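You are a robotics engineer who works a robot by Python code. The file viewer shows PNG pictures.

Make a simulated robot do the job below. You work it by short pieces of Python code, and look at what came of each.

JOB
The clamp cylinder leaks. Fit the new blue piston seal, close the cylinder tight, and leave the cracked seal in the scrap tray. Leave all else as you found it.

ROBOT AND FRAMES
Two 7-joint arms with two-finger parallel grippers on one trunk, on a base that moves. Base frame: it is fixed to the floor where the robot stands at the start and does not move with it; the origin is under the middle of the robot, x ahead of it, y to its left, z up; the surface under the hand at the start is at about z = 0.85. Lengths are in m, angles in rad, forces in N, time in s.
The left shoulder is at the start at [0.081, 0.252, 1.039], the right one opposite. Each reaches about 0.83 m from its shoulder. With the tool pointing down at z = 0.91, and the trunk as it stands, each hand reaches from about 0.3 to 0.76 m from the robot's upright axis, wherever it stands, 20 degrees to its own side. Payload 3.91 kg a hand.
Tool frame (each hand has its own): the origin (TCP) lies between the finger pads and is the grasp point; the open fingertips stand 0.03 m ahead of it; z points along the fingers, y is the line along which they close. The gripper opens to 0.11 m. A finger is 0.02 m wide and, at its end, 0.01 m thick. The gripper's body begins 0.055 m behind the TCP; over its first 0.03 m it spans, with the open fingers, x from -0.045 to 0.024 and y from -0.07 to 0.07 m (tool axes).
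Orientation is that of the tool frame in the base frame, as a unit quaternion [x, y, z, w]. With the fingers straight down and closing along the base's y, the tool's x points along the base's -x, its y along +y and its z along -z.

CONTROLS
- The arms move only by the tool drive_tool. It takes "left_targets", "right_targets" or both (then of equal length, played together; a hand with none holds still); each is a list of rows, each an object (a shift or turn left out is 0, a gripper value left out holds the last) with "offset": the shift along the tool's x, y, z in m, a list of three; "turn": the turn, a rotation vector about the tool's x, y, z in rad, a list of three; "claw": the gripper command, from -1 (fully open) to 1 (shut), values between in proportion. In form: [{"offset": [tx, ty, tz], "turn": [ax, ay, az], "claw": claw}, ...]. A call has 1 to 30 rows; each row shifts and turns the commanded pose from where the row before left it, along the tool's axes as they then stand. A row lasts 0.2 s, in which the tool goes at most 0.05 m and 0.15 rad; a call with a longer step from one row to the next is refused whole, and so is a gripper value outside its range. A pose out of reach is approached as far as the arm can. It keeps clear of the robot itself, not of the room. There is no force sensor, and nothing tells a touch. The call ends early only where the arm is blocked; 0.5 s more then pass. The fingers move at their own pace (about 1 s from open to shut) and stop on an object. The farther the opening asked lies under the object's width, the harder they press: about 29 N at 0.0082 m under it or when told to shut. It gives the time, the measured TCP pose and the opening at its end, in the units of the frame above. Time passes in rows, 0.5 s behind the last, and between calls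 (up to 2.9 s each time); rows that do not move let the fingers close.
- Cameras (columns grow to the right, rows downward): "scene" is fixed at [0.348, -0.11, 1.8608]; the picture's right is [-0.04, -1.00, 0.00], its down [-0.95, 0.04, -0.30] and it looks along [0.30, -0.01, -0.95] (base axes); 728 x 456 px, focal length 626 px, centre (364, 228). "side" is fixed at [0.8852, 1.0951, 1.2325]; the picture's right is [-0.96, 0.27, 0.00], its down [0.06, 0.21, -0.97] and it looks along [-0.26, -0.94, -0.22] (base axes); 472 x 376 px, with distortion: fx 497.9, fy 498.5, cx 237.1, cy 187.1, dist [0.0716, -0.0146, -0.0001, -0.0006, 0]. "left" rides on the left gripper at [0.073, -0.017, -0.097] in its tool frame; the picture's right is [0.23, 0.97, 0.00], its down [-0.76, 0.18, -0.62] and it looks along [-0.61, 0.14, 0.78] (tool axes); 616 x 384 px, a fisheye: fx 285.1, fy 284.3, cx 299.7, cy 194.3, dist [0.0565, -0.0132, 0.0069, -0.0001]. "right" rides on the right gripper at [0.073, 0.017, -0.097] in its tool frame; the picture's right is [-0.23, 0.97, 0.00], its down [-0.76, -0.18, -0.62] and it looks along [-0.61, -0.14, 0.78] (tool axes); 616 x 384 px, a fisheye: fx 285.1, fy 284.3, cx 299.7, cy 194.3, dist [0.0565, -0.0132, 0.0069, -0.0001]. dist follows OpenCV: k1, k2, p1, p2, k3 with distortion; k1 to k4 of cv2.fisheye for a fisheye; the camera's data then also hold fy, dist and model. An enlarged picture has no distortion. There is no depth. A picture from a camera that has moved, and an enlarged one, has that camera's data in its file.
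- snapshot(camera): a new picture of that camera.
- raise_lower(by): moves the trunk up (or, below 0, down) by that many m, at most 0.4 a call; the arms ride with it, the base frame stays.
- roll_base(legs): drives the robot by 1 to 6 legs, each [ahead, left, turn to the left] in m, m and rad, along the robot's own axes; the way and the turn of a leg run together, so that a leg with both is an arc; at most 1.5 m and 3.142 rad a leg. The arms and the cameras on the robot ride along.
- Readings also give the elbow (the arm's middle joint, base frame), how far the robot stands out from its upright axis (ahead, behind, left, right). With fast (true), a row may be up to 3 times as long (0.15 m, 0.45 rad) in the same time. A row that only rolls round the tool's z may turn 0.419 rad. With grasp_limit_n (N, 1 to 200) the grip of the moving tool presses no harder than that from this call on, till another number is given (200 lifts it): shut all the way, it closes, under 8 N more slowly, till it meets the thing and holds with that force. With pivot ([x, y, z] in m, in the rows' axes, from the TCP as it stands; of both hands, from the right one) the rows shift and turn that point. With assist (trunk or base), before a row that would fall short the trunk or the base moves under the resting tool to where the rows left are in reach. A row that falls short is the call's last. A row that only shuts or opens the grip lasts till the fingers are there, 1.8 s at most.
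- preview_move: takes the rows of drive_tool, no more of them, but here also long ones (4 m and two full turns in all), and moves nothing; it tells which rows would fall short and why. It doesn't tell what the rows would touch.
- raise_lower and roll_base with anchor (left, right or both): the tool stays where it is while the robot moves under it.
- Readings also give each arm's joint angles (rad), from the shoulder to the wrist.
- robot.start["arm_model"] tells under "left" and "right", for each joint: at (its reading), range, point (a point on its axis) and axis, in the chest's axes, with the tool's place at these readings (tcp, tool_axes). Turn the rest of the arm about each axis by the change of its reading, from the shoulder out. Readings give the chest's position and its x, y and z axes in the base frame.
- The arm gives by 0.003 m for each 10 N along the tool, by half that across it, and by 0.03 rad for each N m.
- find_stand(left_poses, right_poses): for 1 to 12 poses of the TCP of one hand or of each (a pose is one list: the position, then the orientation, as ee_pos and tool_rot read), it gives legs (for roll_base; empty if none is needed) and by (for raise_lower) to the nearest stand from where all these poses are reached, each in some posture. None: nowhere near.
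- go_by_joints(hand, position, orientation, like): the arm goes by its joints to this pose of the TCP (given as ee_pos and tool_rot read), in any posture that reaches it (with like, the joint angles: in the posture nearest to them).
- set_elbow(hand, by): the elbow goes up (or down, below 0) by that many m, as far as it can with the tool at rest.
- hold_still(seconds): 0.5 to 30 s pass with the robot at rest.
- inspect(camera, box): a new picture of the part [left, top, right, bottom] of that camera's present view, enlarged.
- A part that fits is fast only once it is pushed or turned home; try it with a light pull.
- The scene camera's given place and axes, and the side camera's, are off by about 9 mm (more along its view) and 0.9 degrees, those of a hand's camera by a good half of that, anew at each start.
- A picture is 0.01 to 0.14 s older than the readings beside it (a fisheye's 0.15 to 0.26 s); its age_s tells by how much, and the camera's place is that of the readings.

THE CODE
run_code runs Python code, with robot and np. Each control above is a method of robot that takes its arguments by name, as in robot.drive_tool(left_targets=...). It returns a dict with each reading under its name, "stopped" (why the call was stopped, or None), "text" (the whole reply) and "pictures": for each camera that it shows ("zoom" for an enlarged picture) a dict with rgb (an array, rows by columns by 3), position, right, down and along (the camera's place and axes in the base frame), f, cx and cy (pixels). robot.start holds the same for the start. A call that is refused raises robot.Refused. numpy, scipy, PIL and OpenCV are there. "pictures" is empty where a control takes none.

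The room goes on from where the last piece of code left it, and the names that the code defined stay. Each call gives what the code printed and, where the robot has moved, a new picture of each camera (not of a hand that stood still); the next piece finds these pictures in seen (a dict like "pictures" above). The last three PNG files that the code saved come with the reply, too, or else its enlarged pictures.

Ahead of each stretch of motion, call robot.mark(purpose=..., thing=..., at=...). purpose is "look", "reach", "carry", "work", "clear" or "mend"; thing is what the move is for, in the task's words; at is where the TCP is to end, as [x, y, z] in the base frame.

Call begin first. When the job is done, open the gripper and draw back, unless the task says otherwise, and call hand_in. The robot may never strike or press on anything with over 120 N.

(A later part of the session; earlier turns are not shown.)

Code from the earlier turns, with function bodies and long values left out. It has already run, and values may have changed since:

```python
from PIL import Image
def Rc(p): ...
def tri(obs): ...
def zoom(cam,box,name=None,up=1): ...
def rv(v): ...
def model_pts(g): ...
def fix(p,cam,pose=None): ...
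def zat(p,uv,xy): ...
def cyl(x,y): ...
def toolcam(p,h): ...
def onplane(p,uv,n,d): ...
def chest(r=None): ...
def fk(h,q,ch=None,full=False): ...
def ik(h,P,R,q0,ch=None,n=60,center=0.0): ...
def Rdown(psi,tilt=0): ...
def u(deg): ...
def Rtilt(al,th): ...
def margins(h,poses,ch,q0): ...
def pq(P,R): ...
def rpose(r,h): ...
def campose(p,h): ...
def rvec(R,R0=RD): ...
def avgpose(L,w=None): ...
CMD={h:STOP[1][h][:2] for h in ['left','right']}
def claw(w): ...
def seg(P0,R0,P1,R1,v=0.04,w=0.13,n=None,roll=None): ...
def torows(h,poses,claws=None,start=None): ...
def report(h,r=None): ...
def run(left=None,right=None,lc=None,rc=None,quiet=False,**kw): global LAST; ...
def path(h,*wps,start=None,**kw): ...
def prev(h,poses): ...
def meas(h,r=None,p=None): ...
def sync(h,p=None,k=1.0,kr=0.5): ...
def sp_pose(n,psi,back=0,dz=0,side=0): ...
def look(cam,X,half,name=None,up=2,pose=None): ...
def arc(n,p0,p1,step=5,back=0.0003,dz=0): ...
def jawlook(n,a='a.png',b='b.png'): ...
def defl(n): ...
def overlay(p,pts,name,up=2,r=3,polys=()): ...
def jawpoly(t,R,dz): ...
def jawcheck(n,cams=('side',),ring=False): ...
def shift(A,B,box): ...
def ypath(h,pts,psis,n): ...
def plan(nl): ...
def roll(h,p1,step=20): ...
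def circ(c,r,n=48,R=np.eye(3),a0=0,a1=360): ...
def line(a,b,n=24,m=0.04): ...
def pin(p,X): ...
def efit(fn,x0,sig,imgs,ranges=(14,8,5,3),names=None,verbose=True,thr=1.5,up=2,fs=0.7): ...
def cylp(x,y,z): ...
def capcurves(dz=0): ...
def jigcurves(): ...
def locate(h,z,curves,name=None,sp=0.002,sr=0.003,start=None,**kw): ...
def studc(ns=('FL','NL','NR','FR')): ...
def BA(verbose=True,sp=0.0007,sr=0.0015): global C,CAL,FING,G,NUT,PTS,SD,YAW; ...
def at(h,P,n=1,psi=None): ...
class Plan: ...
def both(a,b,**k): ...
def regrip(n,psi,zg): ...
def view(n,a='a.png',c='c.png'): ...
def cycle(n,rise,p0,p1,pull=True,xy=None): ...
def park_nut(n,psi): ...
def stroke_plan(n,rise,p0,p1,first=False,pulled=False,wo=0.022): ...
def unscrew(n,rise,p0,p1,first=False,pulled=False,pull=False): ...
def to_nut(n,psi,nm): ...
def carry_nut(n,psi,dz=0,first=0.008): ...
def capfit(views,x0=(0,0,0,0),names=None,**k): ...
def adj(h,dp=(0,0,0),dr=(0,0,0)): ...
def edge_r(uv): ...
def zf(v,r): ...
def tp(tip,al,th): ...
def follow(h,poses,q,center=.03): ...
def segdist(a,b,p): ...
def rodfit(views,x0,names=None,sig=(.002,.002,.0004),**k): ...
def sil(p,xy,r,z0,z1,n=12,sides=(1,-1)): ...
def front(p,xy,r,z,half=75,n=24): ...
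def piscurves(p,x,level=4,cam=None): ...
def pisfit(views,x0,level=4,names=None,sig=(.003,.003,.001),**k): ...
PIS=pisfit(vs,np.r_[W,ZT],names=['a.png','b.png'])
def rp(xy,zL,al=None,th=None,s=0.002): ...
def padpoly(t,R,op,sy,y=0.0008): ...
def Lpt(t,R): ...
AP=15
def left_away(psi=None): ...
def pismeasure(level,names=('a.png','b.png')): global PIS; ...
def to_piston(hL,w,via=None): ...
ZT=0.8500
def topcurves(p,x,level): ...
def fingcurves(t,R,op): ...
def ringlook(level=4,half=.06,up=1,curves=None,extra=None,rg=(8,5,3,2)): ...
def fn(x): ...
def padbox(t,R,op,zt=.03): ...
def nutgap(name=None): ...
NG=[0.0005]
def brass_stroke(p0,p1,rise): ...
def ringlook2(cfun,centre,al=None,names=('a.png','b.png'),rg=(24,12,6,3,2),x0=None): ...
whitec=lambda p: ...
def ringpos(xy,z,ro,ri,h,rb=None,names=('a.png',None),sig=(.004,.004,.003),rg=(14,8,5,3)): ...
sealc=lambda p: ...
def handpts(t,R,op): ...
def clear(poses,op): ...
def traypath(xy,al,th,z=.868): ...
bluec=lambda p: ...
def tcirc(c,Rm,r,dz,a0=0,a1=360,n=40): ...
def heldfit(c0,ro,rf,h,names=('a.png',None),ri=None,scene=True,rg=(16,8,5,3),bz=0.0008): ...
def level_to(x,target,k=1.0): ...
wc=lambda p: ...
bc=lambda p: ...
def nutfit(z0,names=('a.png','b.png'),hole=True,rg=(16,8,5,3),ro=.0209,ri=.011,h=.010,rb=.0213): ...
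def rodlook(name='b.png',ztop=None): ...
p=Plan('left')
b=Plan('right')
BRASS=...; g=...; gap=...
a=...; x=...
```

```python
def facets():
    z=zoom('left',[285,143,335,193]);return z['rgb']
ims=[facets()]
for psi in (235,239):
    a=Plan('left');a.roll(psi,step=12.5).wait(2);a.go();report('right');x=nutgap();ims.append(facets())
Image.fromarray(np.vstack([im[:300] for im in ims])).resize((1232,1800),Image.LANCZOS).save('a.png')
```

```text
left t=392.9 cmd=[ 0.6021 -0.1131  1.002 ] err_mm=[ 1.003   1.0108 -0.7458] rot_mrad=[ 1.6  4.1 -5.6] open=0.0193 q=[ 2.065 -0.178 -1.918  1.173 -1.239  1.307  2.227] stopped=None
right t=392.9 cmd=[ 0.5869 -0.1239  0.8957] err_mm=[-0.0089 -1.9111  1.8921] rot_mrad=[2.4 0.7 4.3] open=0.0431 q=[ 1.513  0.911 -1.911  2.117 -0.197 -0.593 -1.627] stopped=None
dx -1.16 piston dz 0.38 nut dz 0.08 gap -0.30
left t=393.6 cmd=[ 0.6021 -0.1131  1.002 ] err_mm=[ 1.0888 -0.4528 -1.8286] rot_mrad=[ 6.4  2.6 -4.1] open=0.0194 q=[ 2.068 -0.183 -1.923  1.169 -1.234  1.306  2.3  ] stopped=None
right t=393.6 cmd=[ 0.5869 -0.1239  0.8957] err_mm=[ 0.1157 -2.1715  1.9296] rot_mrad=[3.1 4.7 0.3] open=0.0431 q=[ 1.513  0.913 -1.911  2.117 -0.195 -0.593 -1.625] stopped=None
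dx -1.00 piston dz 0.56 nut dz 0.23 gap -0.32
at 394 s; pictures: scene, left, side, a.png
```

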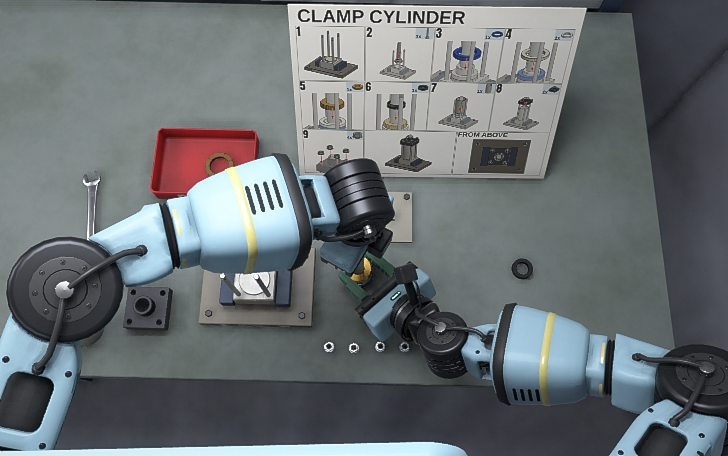

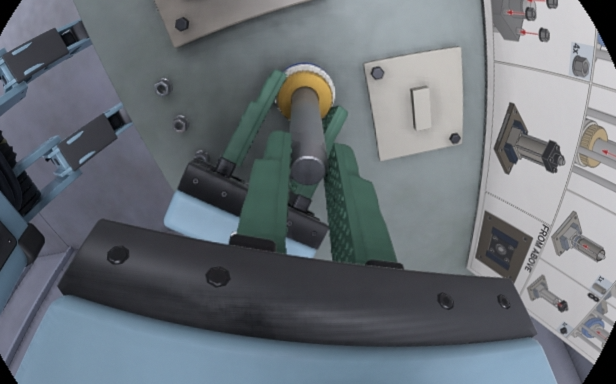

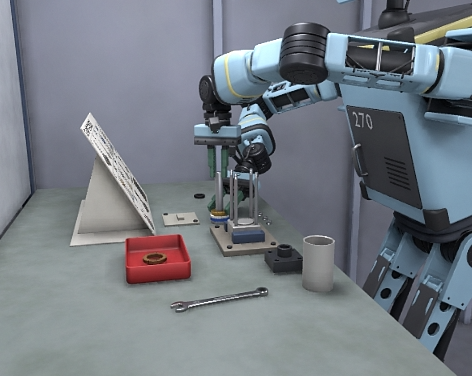

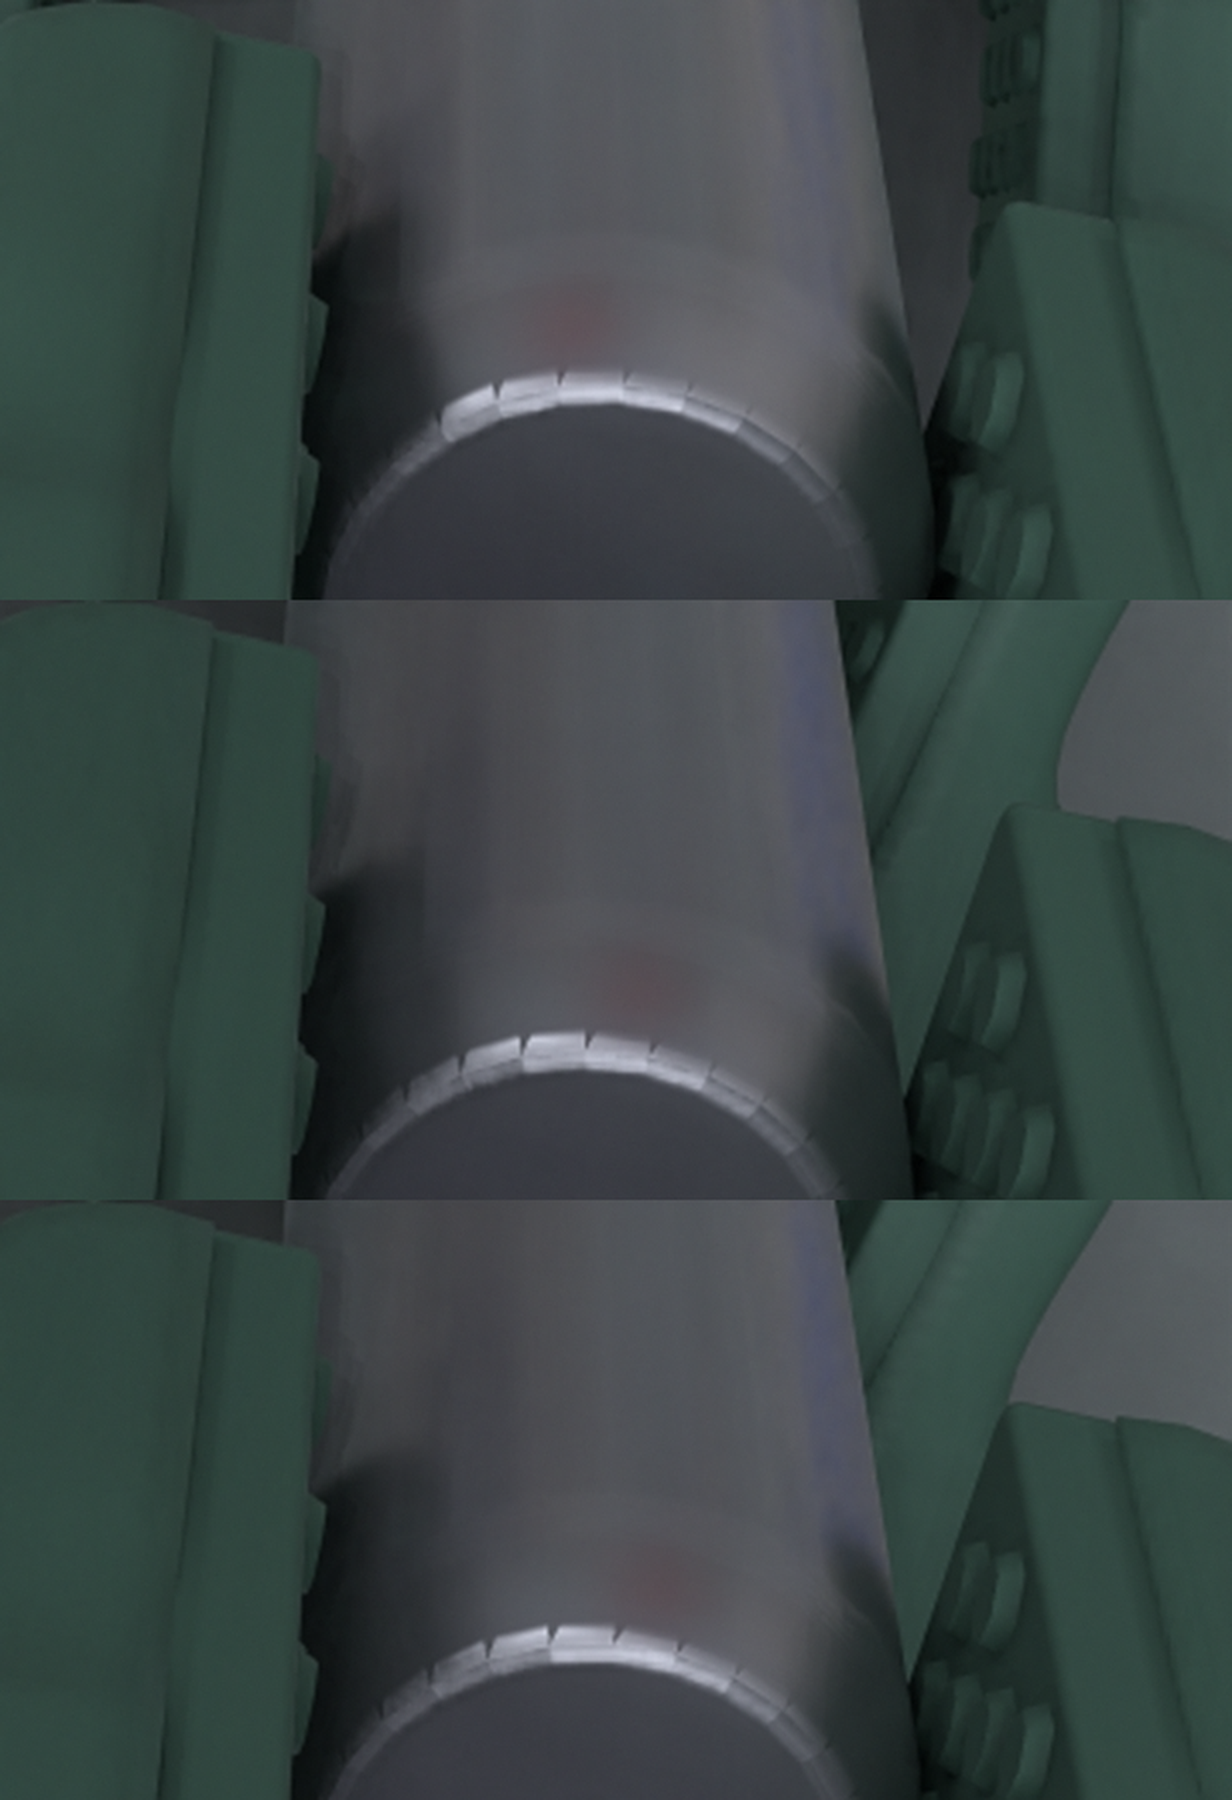

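```python
zc=fix(look('scene',[.60,-.385,.859],.05),'scene')
BK=efit(lambda x:[(zc,[circ(x,.0160),circ(x,.0115)])],[.60,-.385,.8588],(.004,.004,.0001),[zc],names=['c.png'],ranges=(30,16,8,4));print(BK)
b=left_away(177.3)
adj('right',(0,-1.0,0.5))
p=Plan('right');p.wait().to(CMD['right'][0]+[0,0,.001],n=1,c=claw(.060)).grip(claw(.060))
p.to(*rp(PIS,ZT+.028,s=-.032),n=2).to(*rp(PIS[:2]+[-.035,-.07],ZT+.04,30),c=claw(.048)).to(*rp(BK[:2]+[0,.015],ZT+.026,AP,s=-.004)).to(*rp(BK,ZT+.0045,AP),n=1).wait()
clear(p.P[3:],.060);prev('right',p.P);prev('left',b.P)
robot.mark(purpose='reach',thing='black ring',at=list(map(float,p.P[-1][0])))
both(p,b)
kc=lambda p:[circ(BK,.0160),circ(BK,.0115)]
d=ringlook2(kc,BK,AP)
pismeasure(3,names=(None,None));PIS[2]=ZT
```

```text
efit inliers 18 of 66 / 96
[ 0.601  -0.385   0.8588]
{'sheet': np.float64(135.3), 'rods': np.float64(107.0), 'pis': np.float64(20.1), 'tray': np.float64(212.5), 'table': np.float64(4.2)}
right preview: every row is in reach
left preview: every row is in reach
left t=397.1 cmd=[ 0.635 -0.005  1.075] err_mm=[-0.1184 -0.7074 -2.8267] rot_mrad=[ 5.8 -0.3 -2. ] open=0.0367 q=[ 2.128  0.138 -1.785  1.374 -1.293  1.456  1.143] stopped=None
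right t=397.1 cmd=[ 0.5825 -0.3899  0.8779] err_mm=[ 0.2418 -2.2927  2.2405] rot_mrad=[ 0.3  4.3 -1.7] open=0.0481 q=[ 1.328  1.428 -1.791  2.016 -0.578 -0.417 -1.187] stopped=None
efit inliers 44 of 60 / 96
efit inliers 43 of 47 / 62
cmd   h 4.50 s 2.00 left 0.00
hand  h 7.16 s 1.09 left -2.92
side  h 5.80 s 2.52 left -1.83
comb  h 5.54 s 1.89 left -2.77  side lateral resid -0.07
comb-cmd mm [ 0.6133 -2.6986  1.0363] rot [-0.2149  2.6107 -0.8741]
efit inliers 111 of 188 / 208
piston [ 0.6004 -0.1137  0.8498] moved mm [-1.7155 -0.5834 -0.1919]
at 397 s; pictures: scene, right, left, side, c.png, a.png, b.png
```

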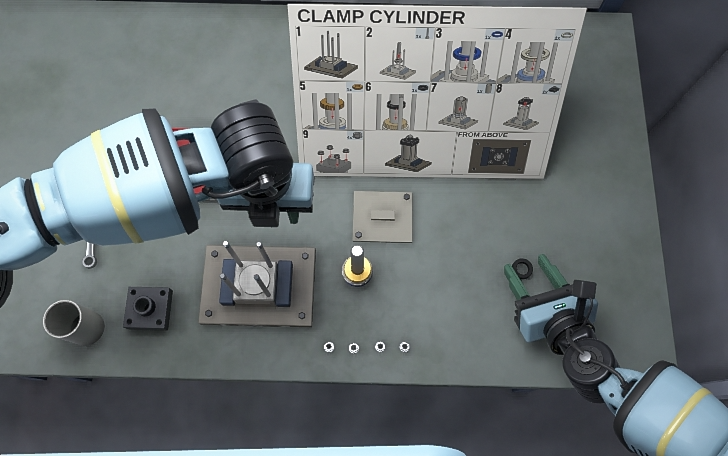

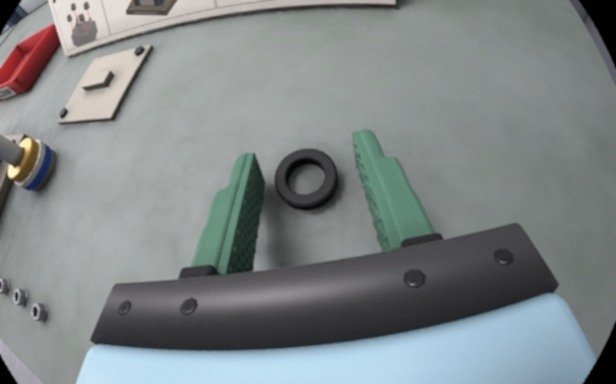

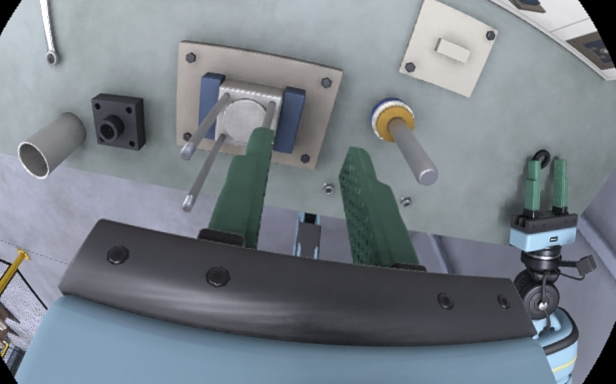

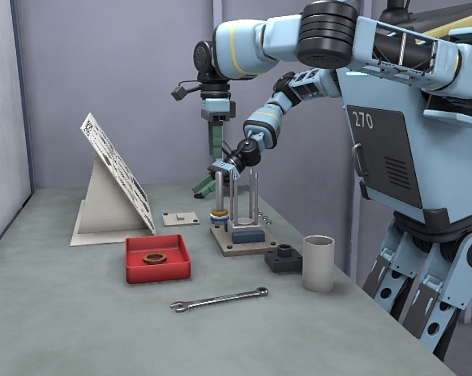

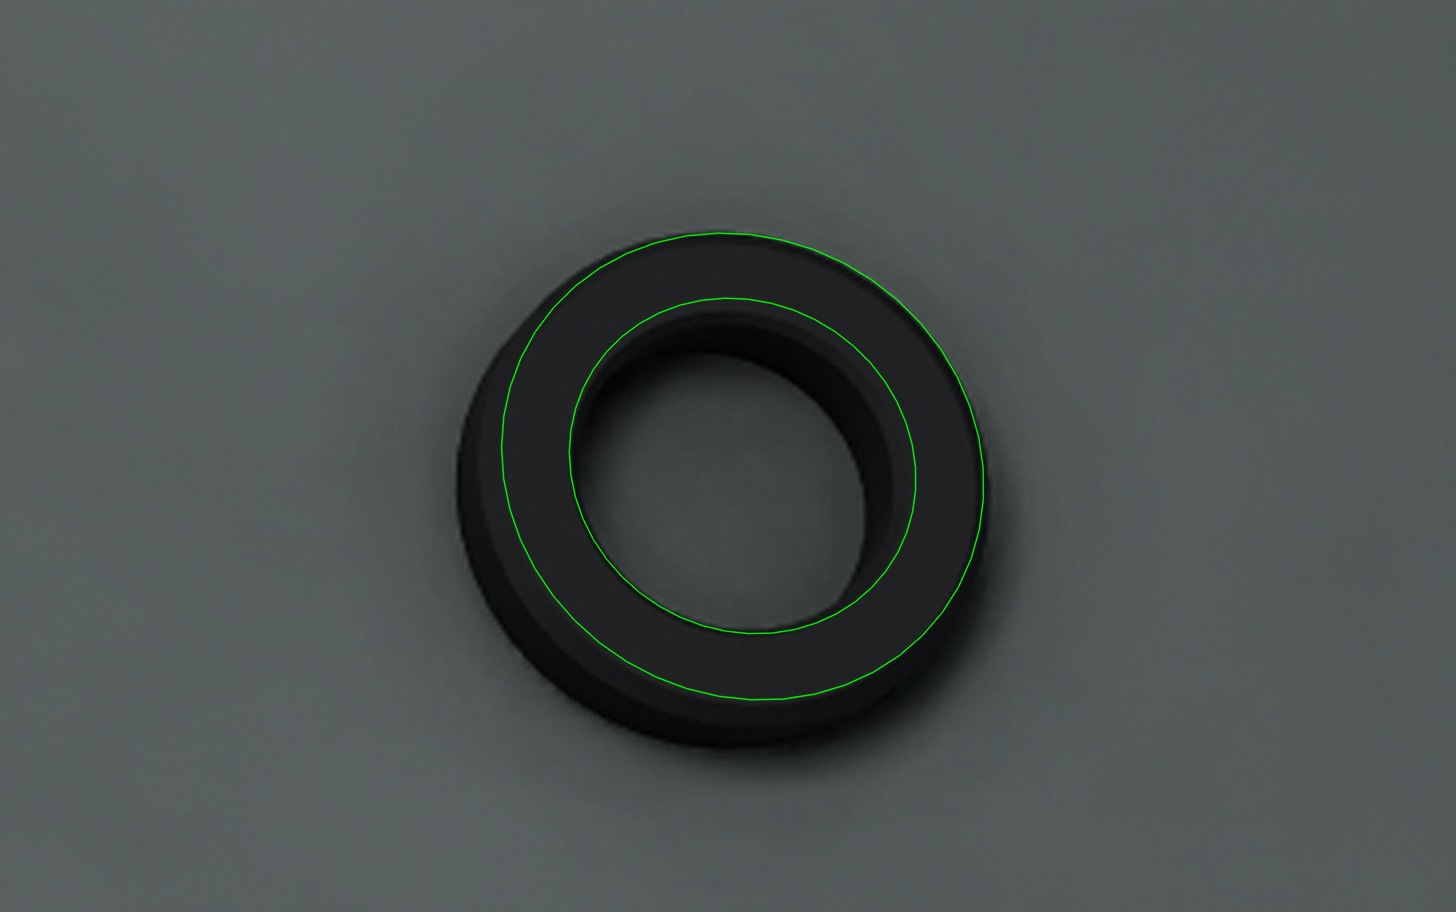

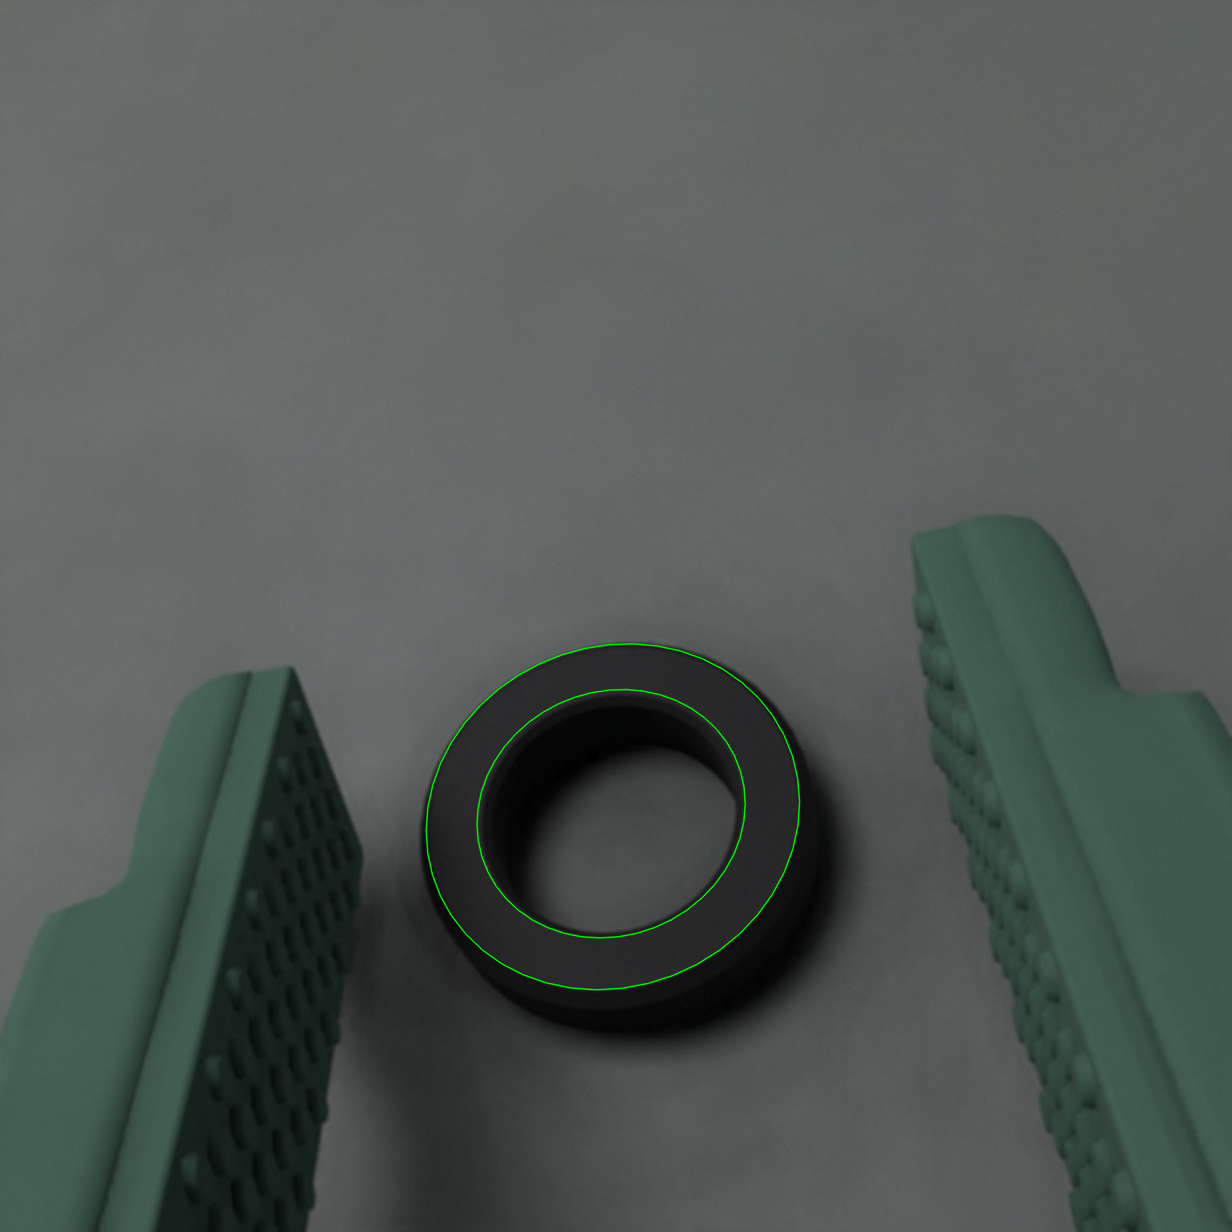

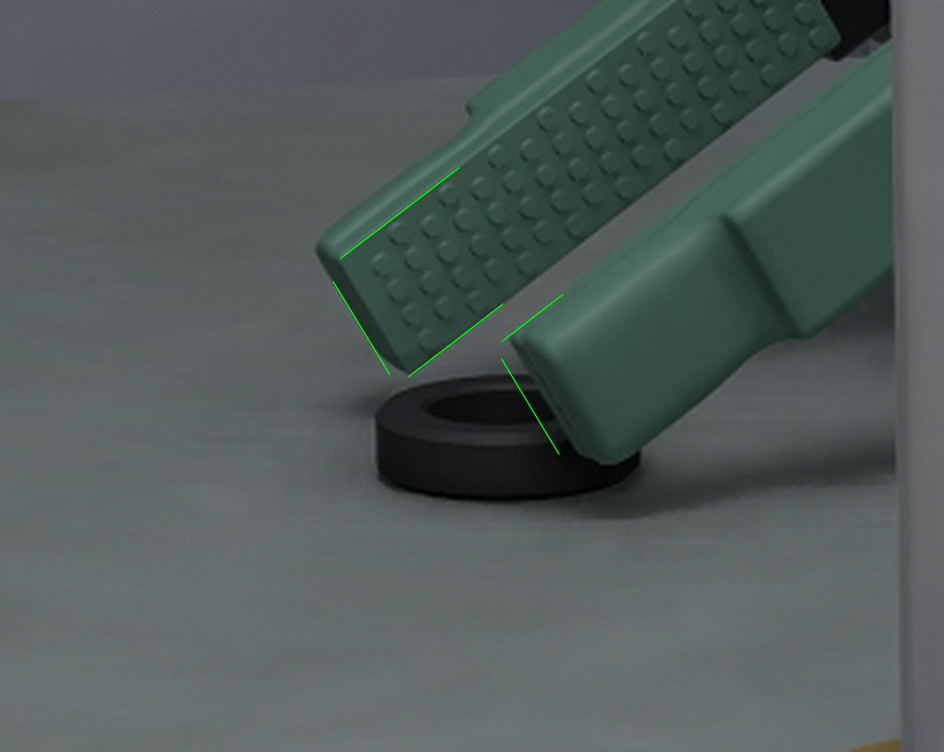

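```python
adj('right',np.r_[-0.7*u(AP)-2.8*u(AP+90),2.0])
p=Plan('right');p.to(*rp(BK,ZT+.0013,AP,s=.0022),n=1).grip(1);p.go()
robot.mark(purpose='carry',thing='black ring',at=list(map(float,rp(PIS,ZT+.033)[0])))
p=Plan('right');p.to(*rp(BK[:2]+[0,.035],ZT+.05,AP),v=.035).to(*rp([0.603,-0.185],ZT+0.144,30)).to(*rp(PIS,ZT+.147,s=.0022),v=.03).to(*rp(PIS,ZT+.140,s=.0022),n=1).wait()
clear(p.P[:7],.048);prev('right',p.P)
p.go()
def blackfit(z0,names=('a.png','b.png'),rg=(24,12,6,3)):
    c0=np.r_[PIS[:2],z0];h=.0088;zs=fix(look('side',c0+[0,0,h/2],.06),'side');zc=fix(look('scene',c0+[0,0,h],.05),'scene')
    def fn(x):
        Rm=rv([x[3],x[4],0]);c=x[:3];a=np.radians(-13)
        return [(zs,[tcirc(c,Rm,.017,.0008,5,105,24),tcirc(c,Rm,.0160,h,-70,-30,8),line(c+Rm@[.017*np.cos(a),.017*np.sin(a),.0015],c+Rm@[.017*np.cos(a),.017*np.sin(a),h-.0015],6,0)]),(zc,[tcirc(c,Rm,.017,h-.0009,-80,60,30),tcirc(c,Rm,.017,.0009,180,250,14)])]
    x=efit(fn,np.r_[c0,0,0],[.003]*3+[.03]*2,[zs,zc],names=list(names),ranges=rg)
    print('bottom centre rel. piston mm',(x[:3]-np.r_[PIS[:2],ZT])*1e3,'tilt deg',np.degrees(x[3:]));return x
x=blackfit(ZT+.139)
zoom('right',[215,60,395,240],'c.png',2);None
```

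```text
right t=398.0 cmd=[ 0.5827 -0.3899  0.8747] err_mm=[-0.0818  1.8698 -0.4488] rot_mrad=[-0.8  1.9 -0.7] open=0.0328 q=[ 1.311  1.41  -1.791  2.005 -0.599 -0.436 -1.171] stopped=None
{'sheet': np.float64(147.3), 'rods': np.float64(168.2), 'pis': np.float64(32.8), 'tray': np.float64(276.3), 'table': np.float64(25.4)}
right preview: every row is in reach
right t=400.8 cmd=[ 0.5859 -0.1258  1.0134] err_mm=[-0.1395  2.4061 -1.4258] rot_mrad=[-3.   1.8 -4. ] open=0.0328 q=[ 1.778  0.986 -1.857  2.328  0.258 -0.7   -1.864] stopped=None
efit inliers 69 of 82 / 82
bottom centre rel. piston mm [ -1.4026   2.4538 138.1325] tilt deg [-1.789  1.493]
at 401 s; pictures: scene, right, side, a.png, b.png, c.png
```

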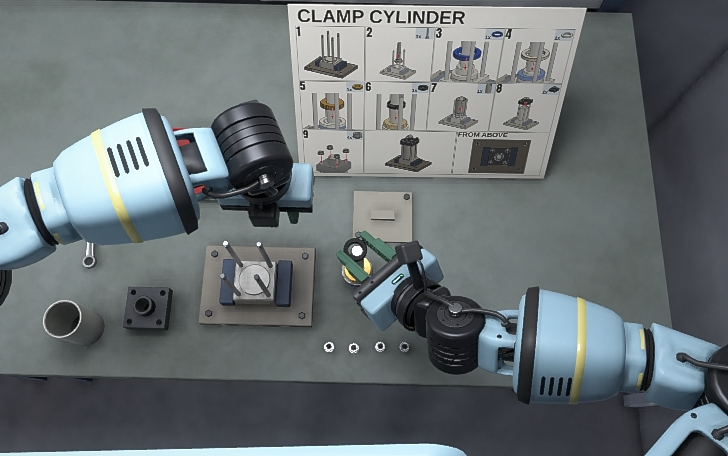

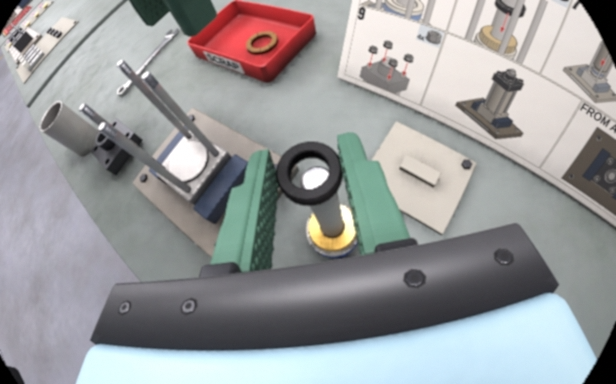

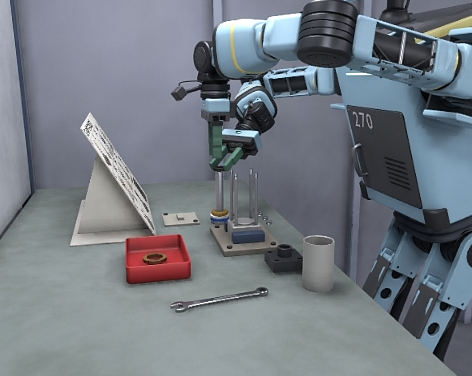

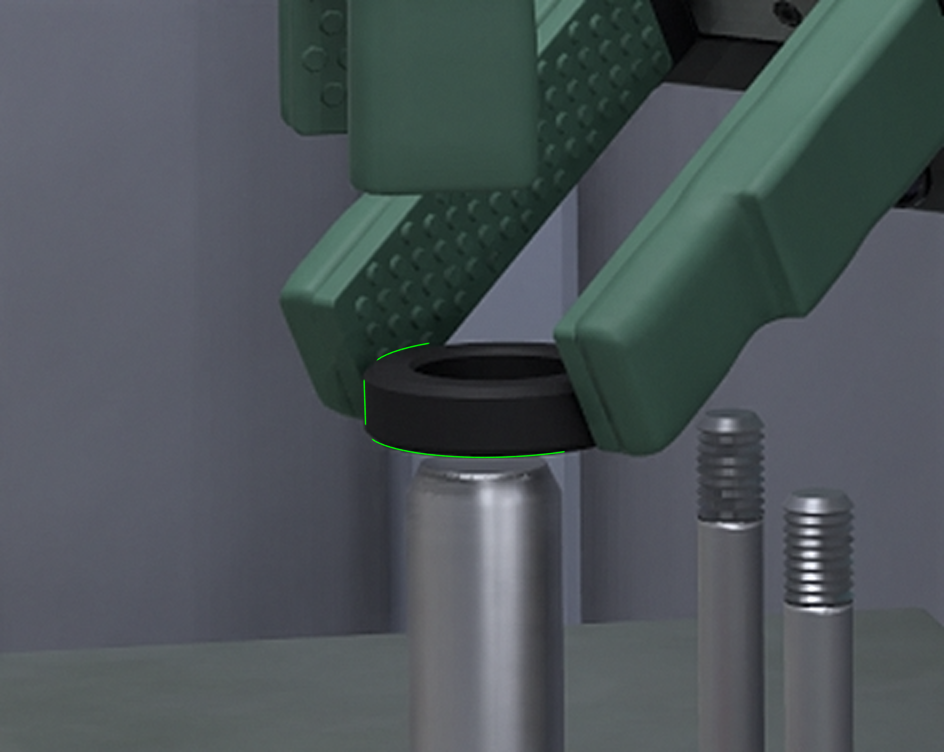

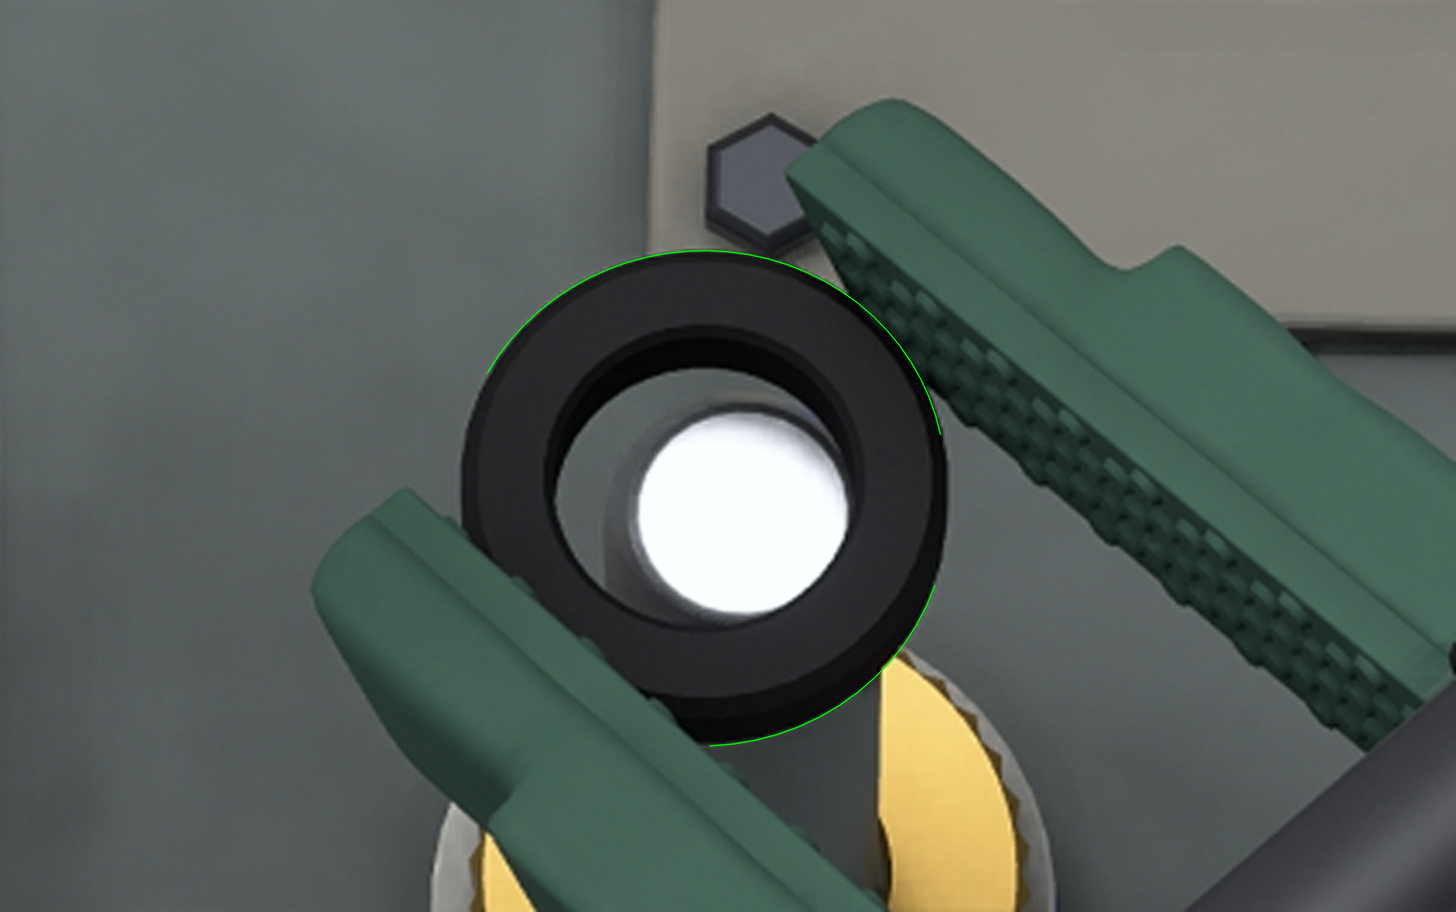

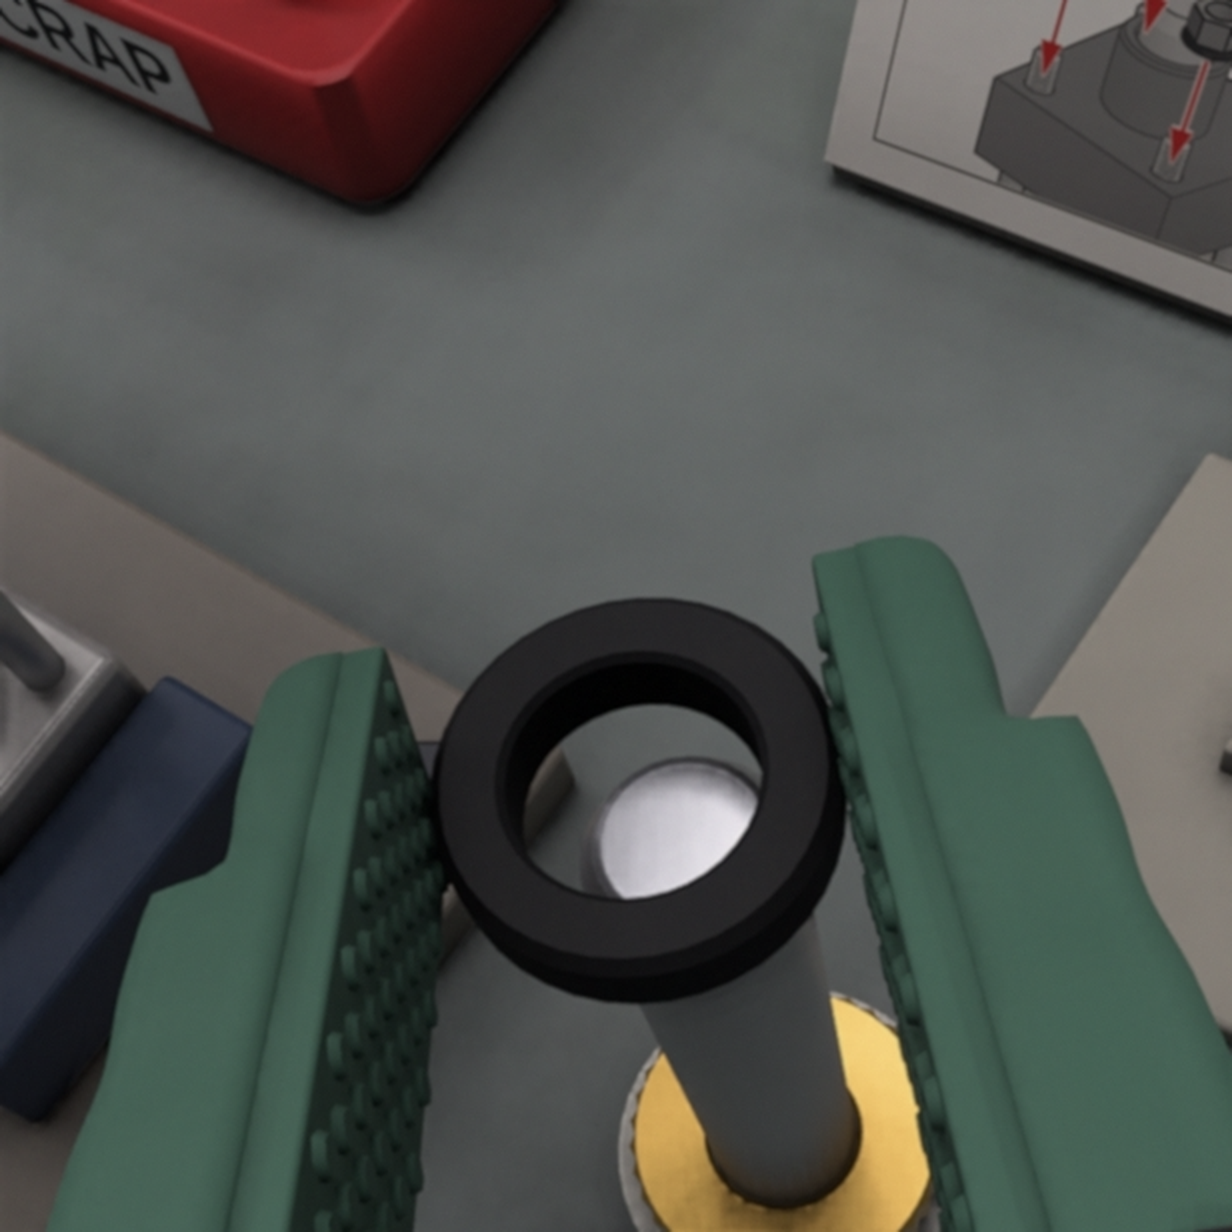

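```python
P,R=level_to(x+np.r_[.0002,.0002,0,0,0],np.r_[PIS[:2],ZT+.1365],0.4)
a=Plan('right');a.to(P,R,n=1).wait();a.go()
x=blackfit(ZT+.1365,names=(None,None),rg=(12,6,3))
assert np.linalg.norm(x[:2]-PIS[:2])<.0018
P,R=level_to(x,np.r_[PIS[:2],ZT+.133],0)
a=Plan('right');a.to(P,R,n=1).up(-.012,n=2).up(-.078,v=.022).up(-.0095,n=1).wait();a.go()
x=blackfit(ZT+.033,names=('a.png',None),rg=(12,6,3))
zoom('right',[215,60,395,240],'c.png',2);None
```

```text
right t=401.4 cmd=[ 0.5869 -0.1288  1.0114] err_mm=[-0.6371  2.7257 -1.7539] rot_mrad=[ 2.8  4.6 -5.1] open=0.0328 q=[ 1.754  1.002 -1.848  2.321  0.222 -0.674 -1.848] stopped=None
efit inliers 67 of 82 / 82
bottom centre rel. piston mm [  0.352   -0.9749 136.3502] tilt deg [-1.2262  1.0736]
right t=403.4 cmd=[ 0.5865 -0.1278  0.9086] err_mm=[ 0.0732  3.4297 -4.7509] rot_mrad=[ 2.6  4.6 -5.2] open=0.0328 q=[ 1.433  0.932 -1.803  2.135 -0.136 -0.6   -1.726] stopped=None
efit inliers 45 of 64 / 82
bottom centre rel. piston mm [ 0.639   1.3638 32.6299] tilt deg [1.1777 0.3222]
at 403 s; pictures: scene, right, side, a.png, c.png
```

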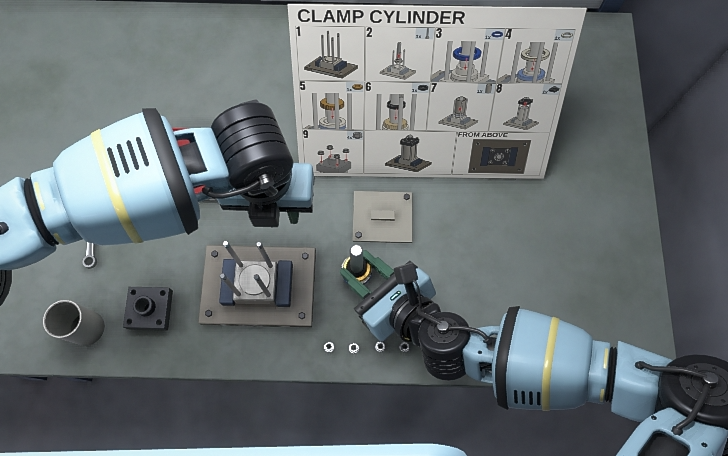

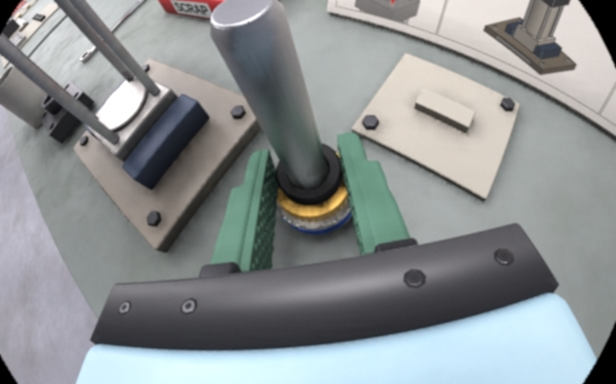

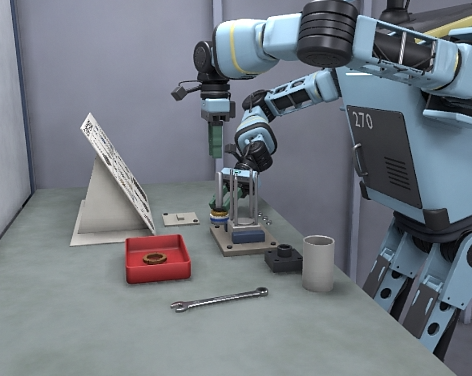

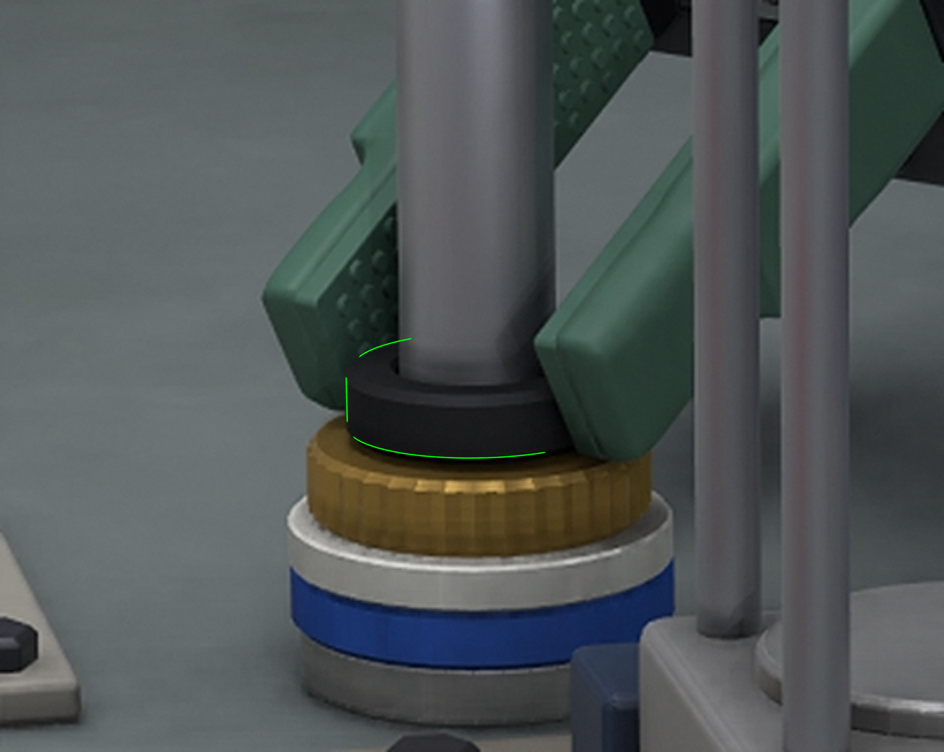

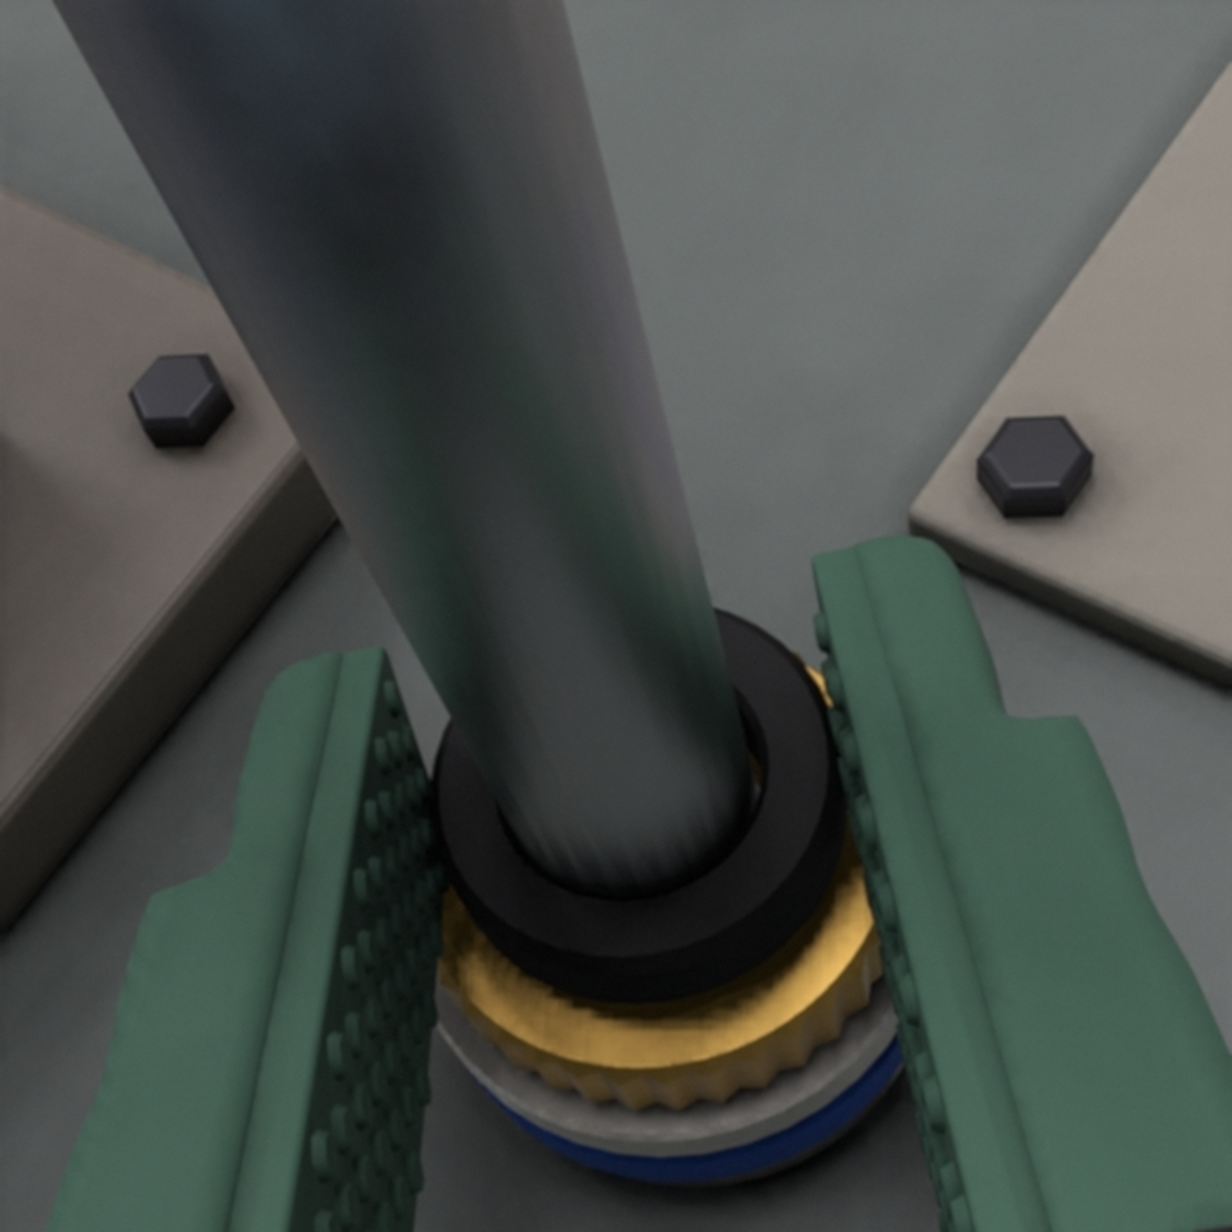

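```python
p=Plan('right');p.up(-.001,n=1).grip(claw(.05));p.go(quiet=True)
adj('right',(0,2.0,-2.0))
RW=np.array([0.475,-0.285,0.965])
p=Plan('right');p.to(*rp(PIS,ZT+.042,s=-.036),n=2).to(*tp([0.535,-0.21,0.915],32,38),c=claw(.024)).to(RW,Rdown(190));p.psi=190
clear(p.P[1:],.05);prev('right',p.P)
robot.mark(purpose='clear',thing='black ring',at=list(map(float,RW)))
p.go()
pismeasure(4,names=('a.png',None));PIS[2]=ZT
robot.mark(purpose='reach',thing='piston',at=[float(PIS[0]),float(PIS[1]),1.0])
adj('left',(0,0,-1.5))
a=Plan('left');a.yaw_to([PIS[0]+.004,PIS[1]+.012,1.05],155).yaw_to([PIS[0],PIS[1],1.012],150).wait()
prev('left',a.P);a.go()
off=rodlook()
```

```text
{'sheet': np.float64(169.5), 'rods': np.float64(124.3), 'pis': np.float64(26.2), 'tray': np.float64(236.4), 'table': np.float64(41.7)}
right preview: every row is in reach
right t=406.9 cmd=[ 0.475 -0.285  0.965] err_mm=[-0.1144 -0.014   0.2908] rot_mrad=[ 3.8  0.3 -0.6] open=0.0241 q=[ 2.073  1.152 -2.009  2.314  1.456 -1.325 -2.159] stopped=None
efit inliers 135 of 246 / 256
piston [ 0.6012 -0.1125  0.8498] moved mm [ 0.7238  1.1149 -0.175 ]
left preview: every row is in reach
left t=408.4 cmd=[ 0.6012 -0.1125  1.012 ] err_mm=[ 0.3846 -0.5766 -1.8408] rot_mrad=[ 5.9 -3.3  0.5] open=0.0367 q=[ 2.011 -0.152 -1.798  1.19  -1.363  1.398  0.785] stopped=None
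efit inliers 24 of 46 / 48
rod top by left cam [ 0.5994 -0.1116  0.9844] in tool mm [-1.354   0.6368 27.954 ] world offset rod-axis [-1.4902  0.1345 -0.0084]
at 408 s; pictures: scene, right, left, side, a.png, b.png
```

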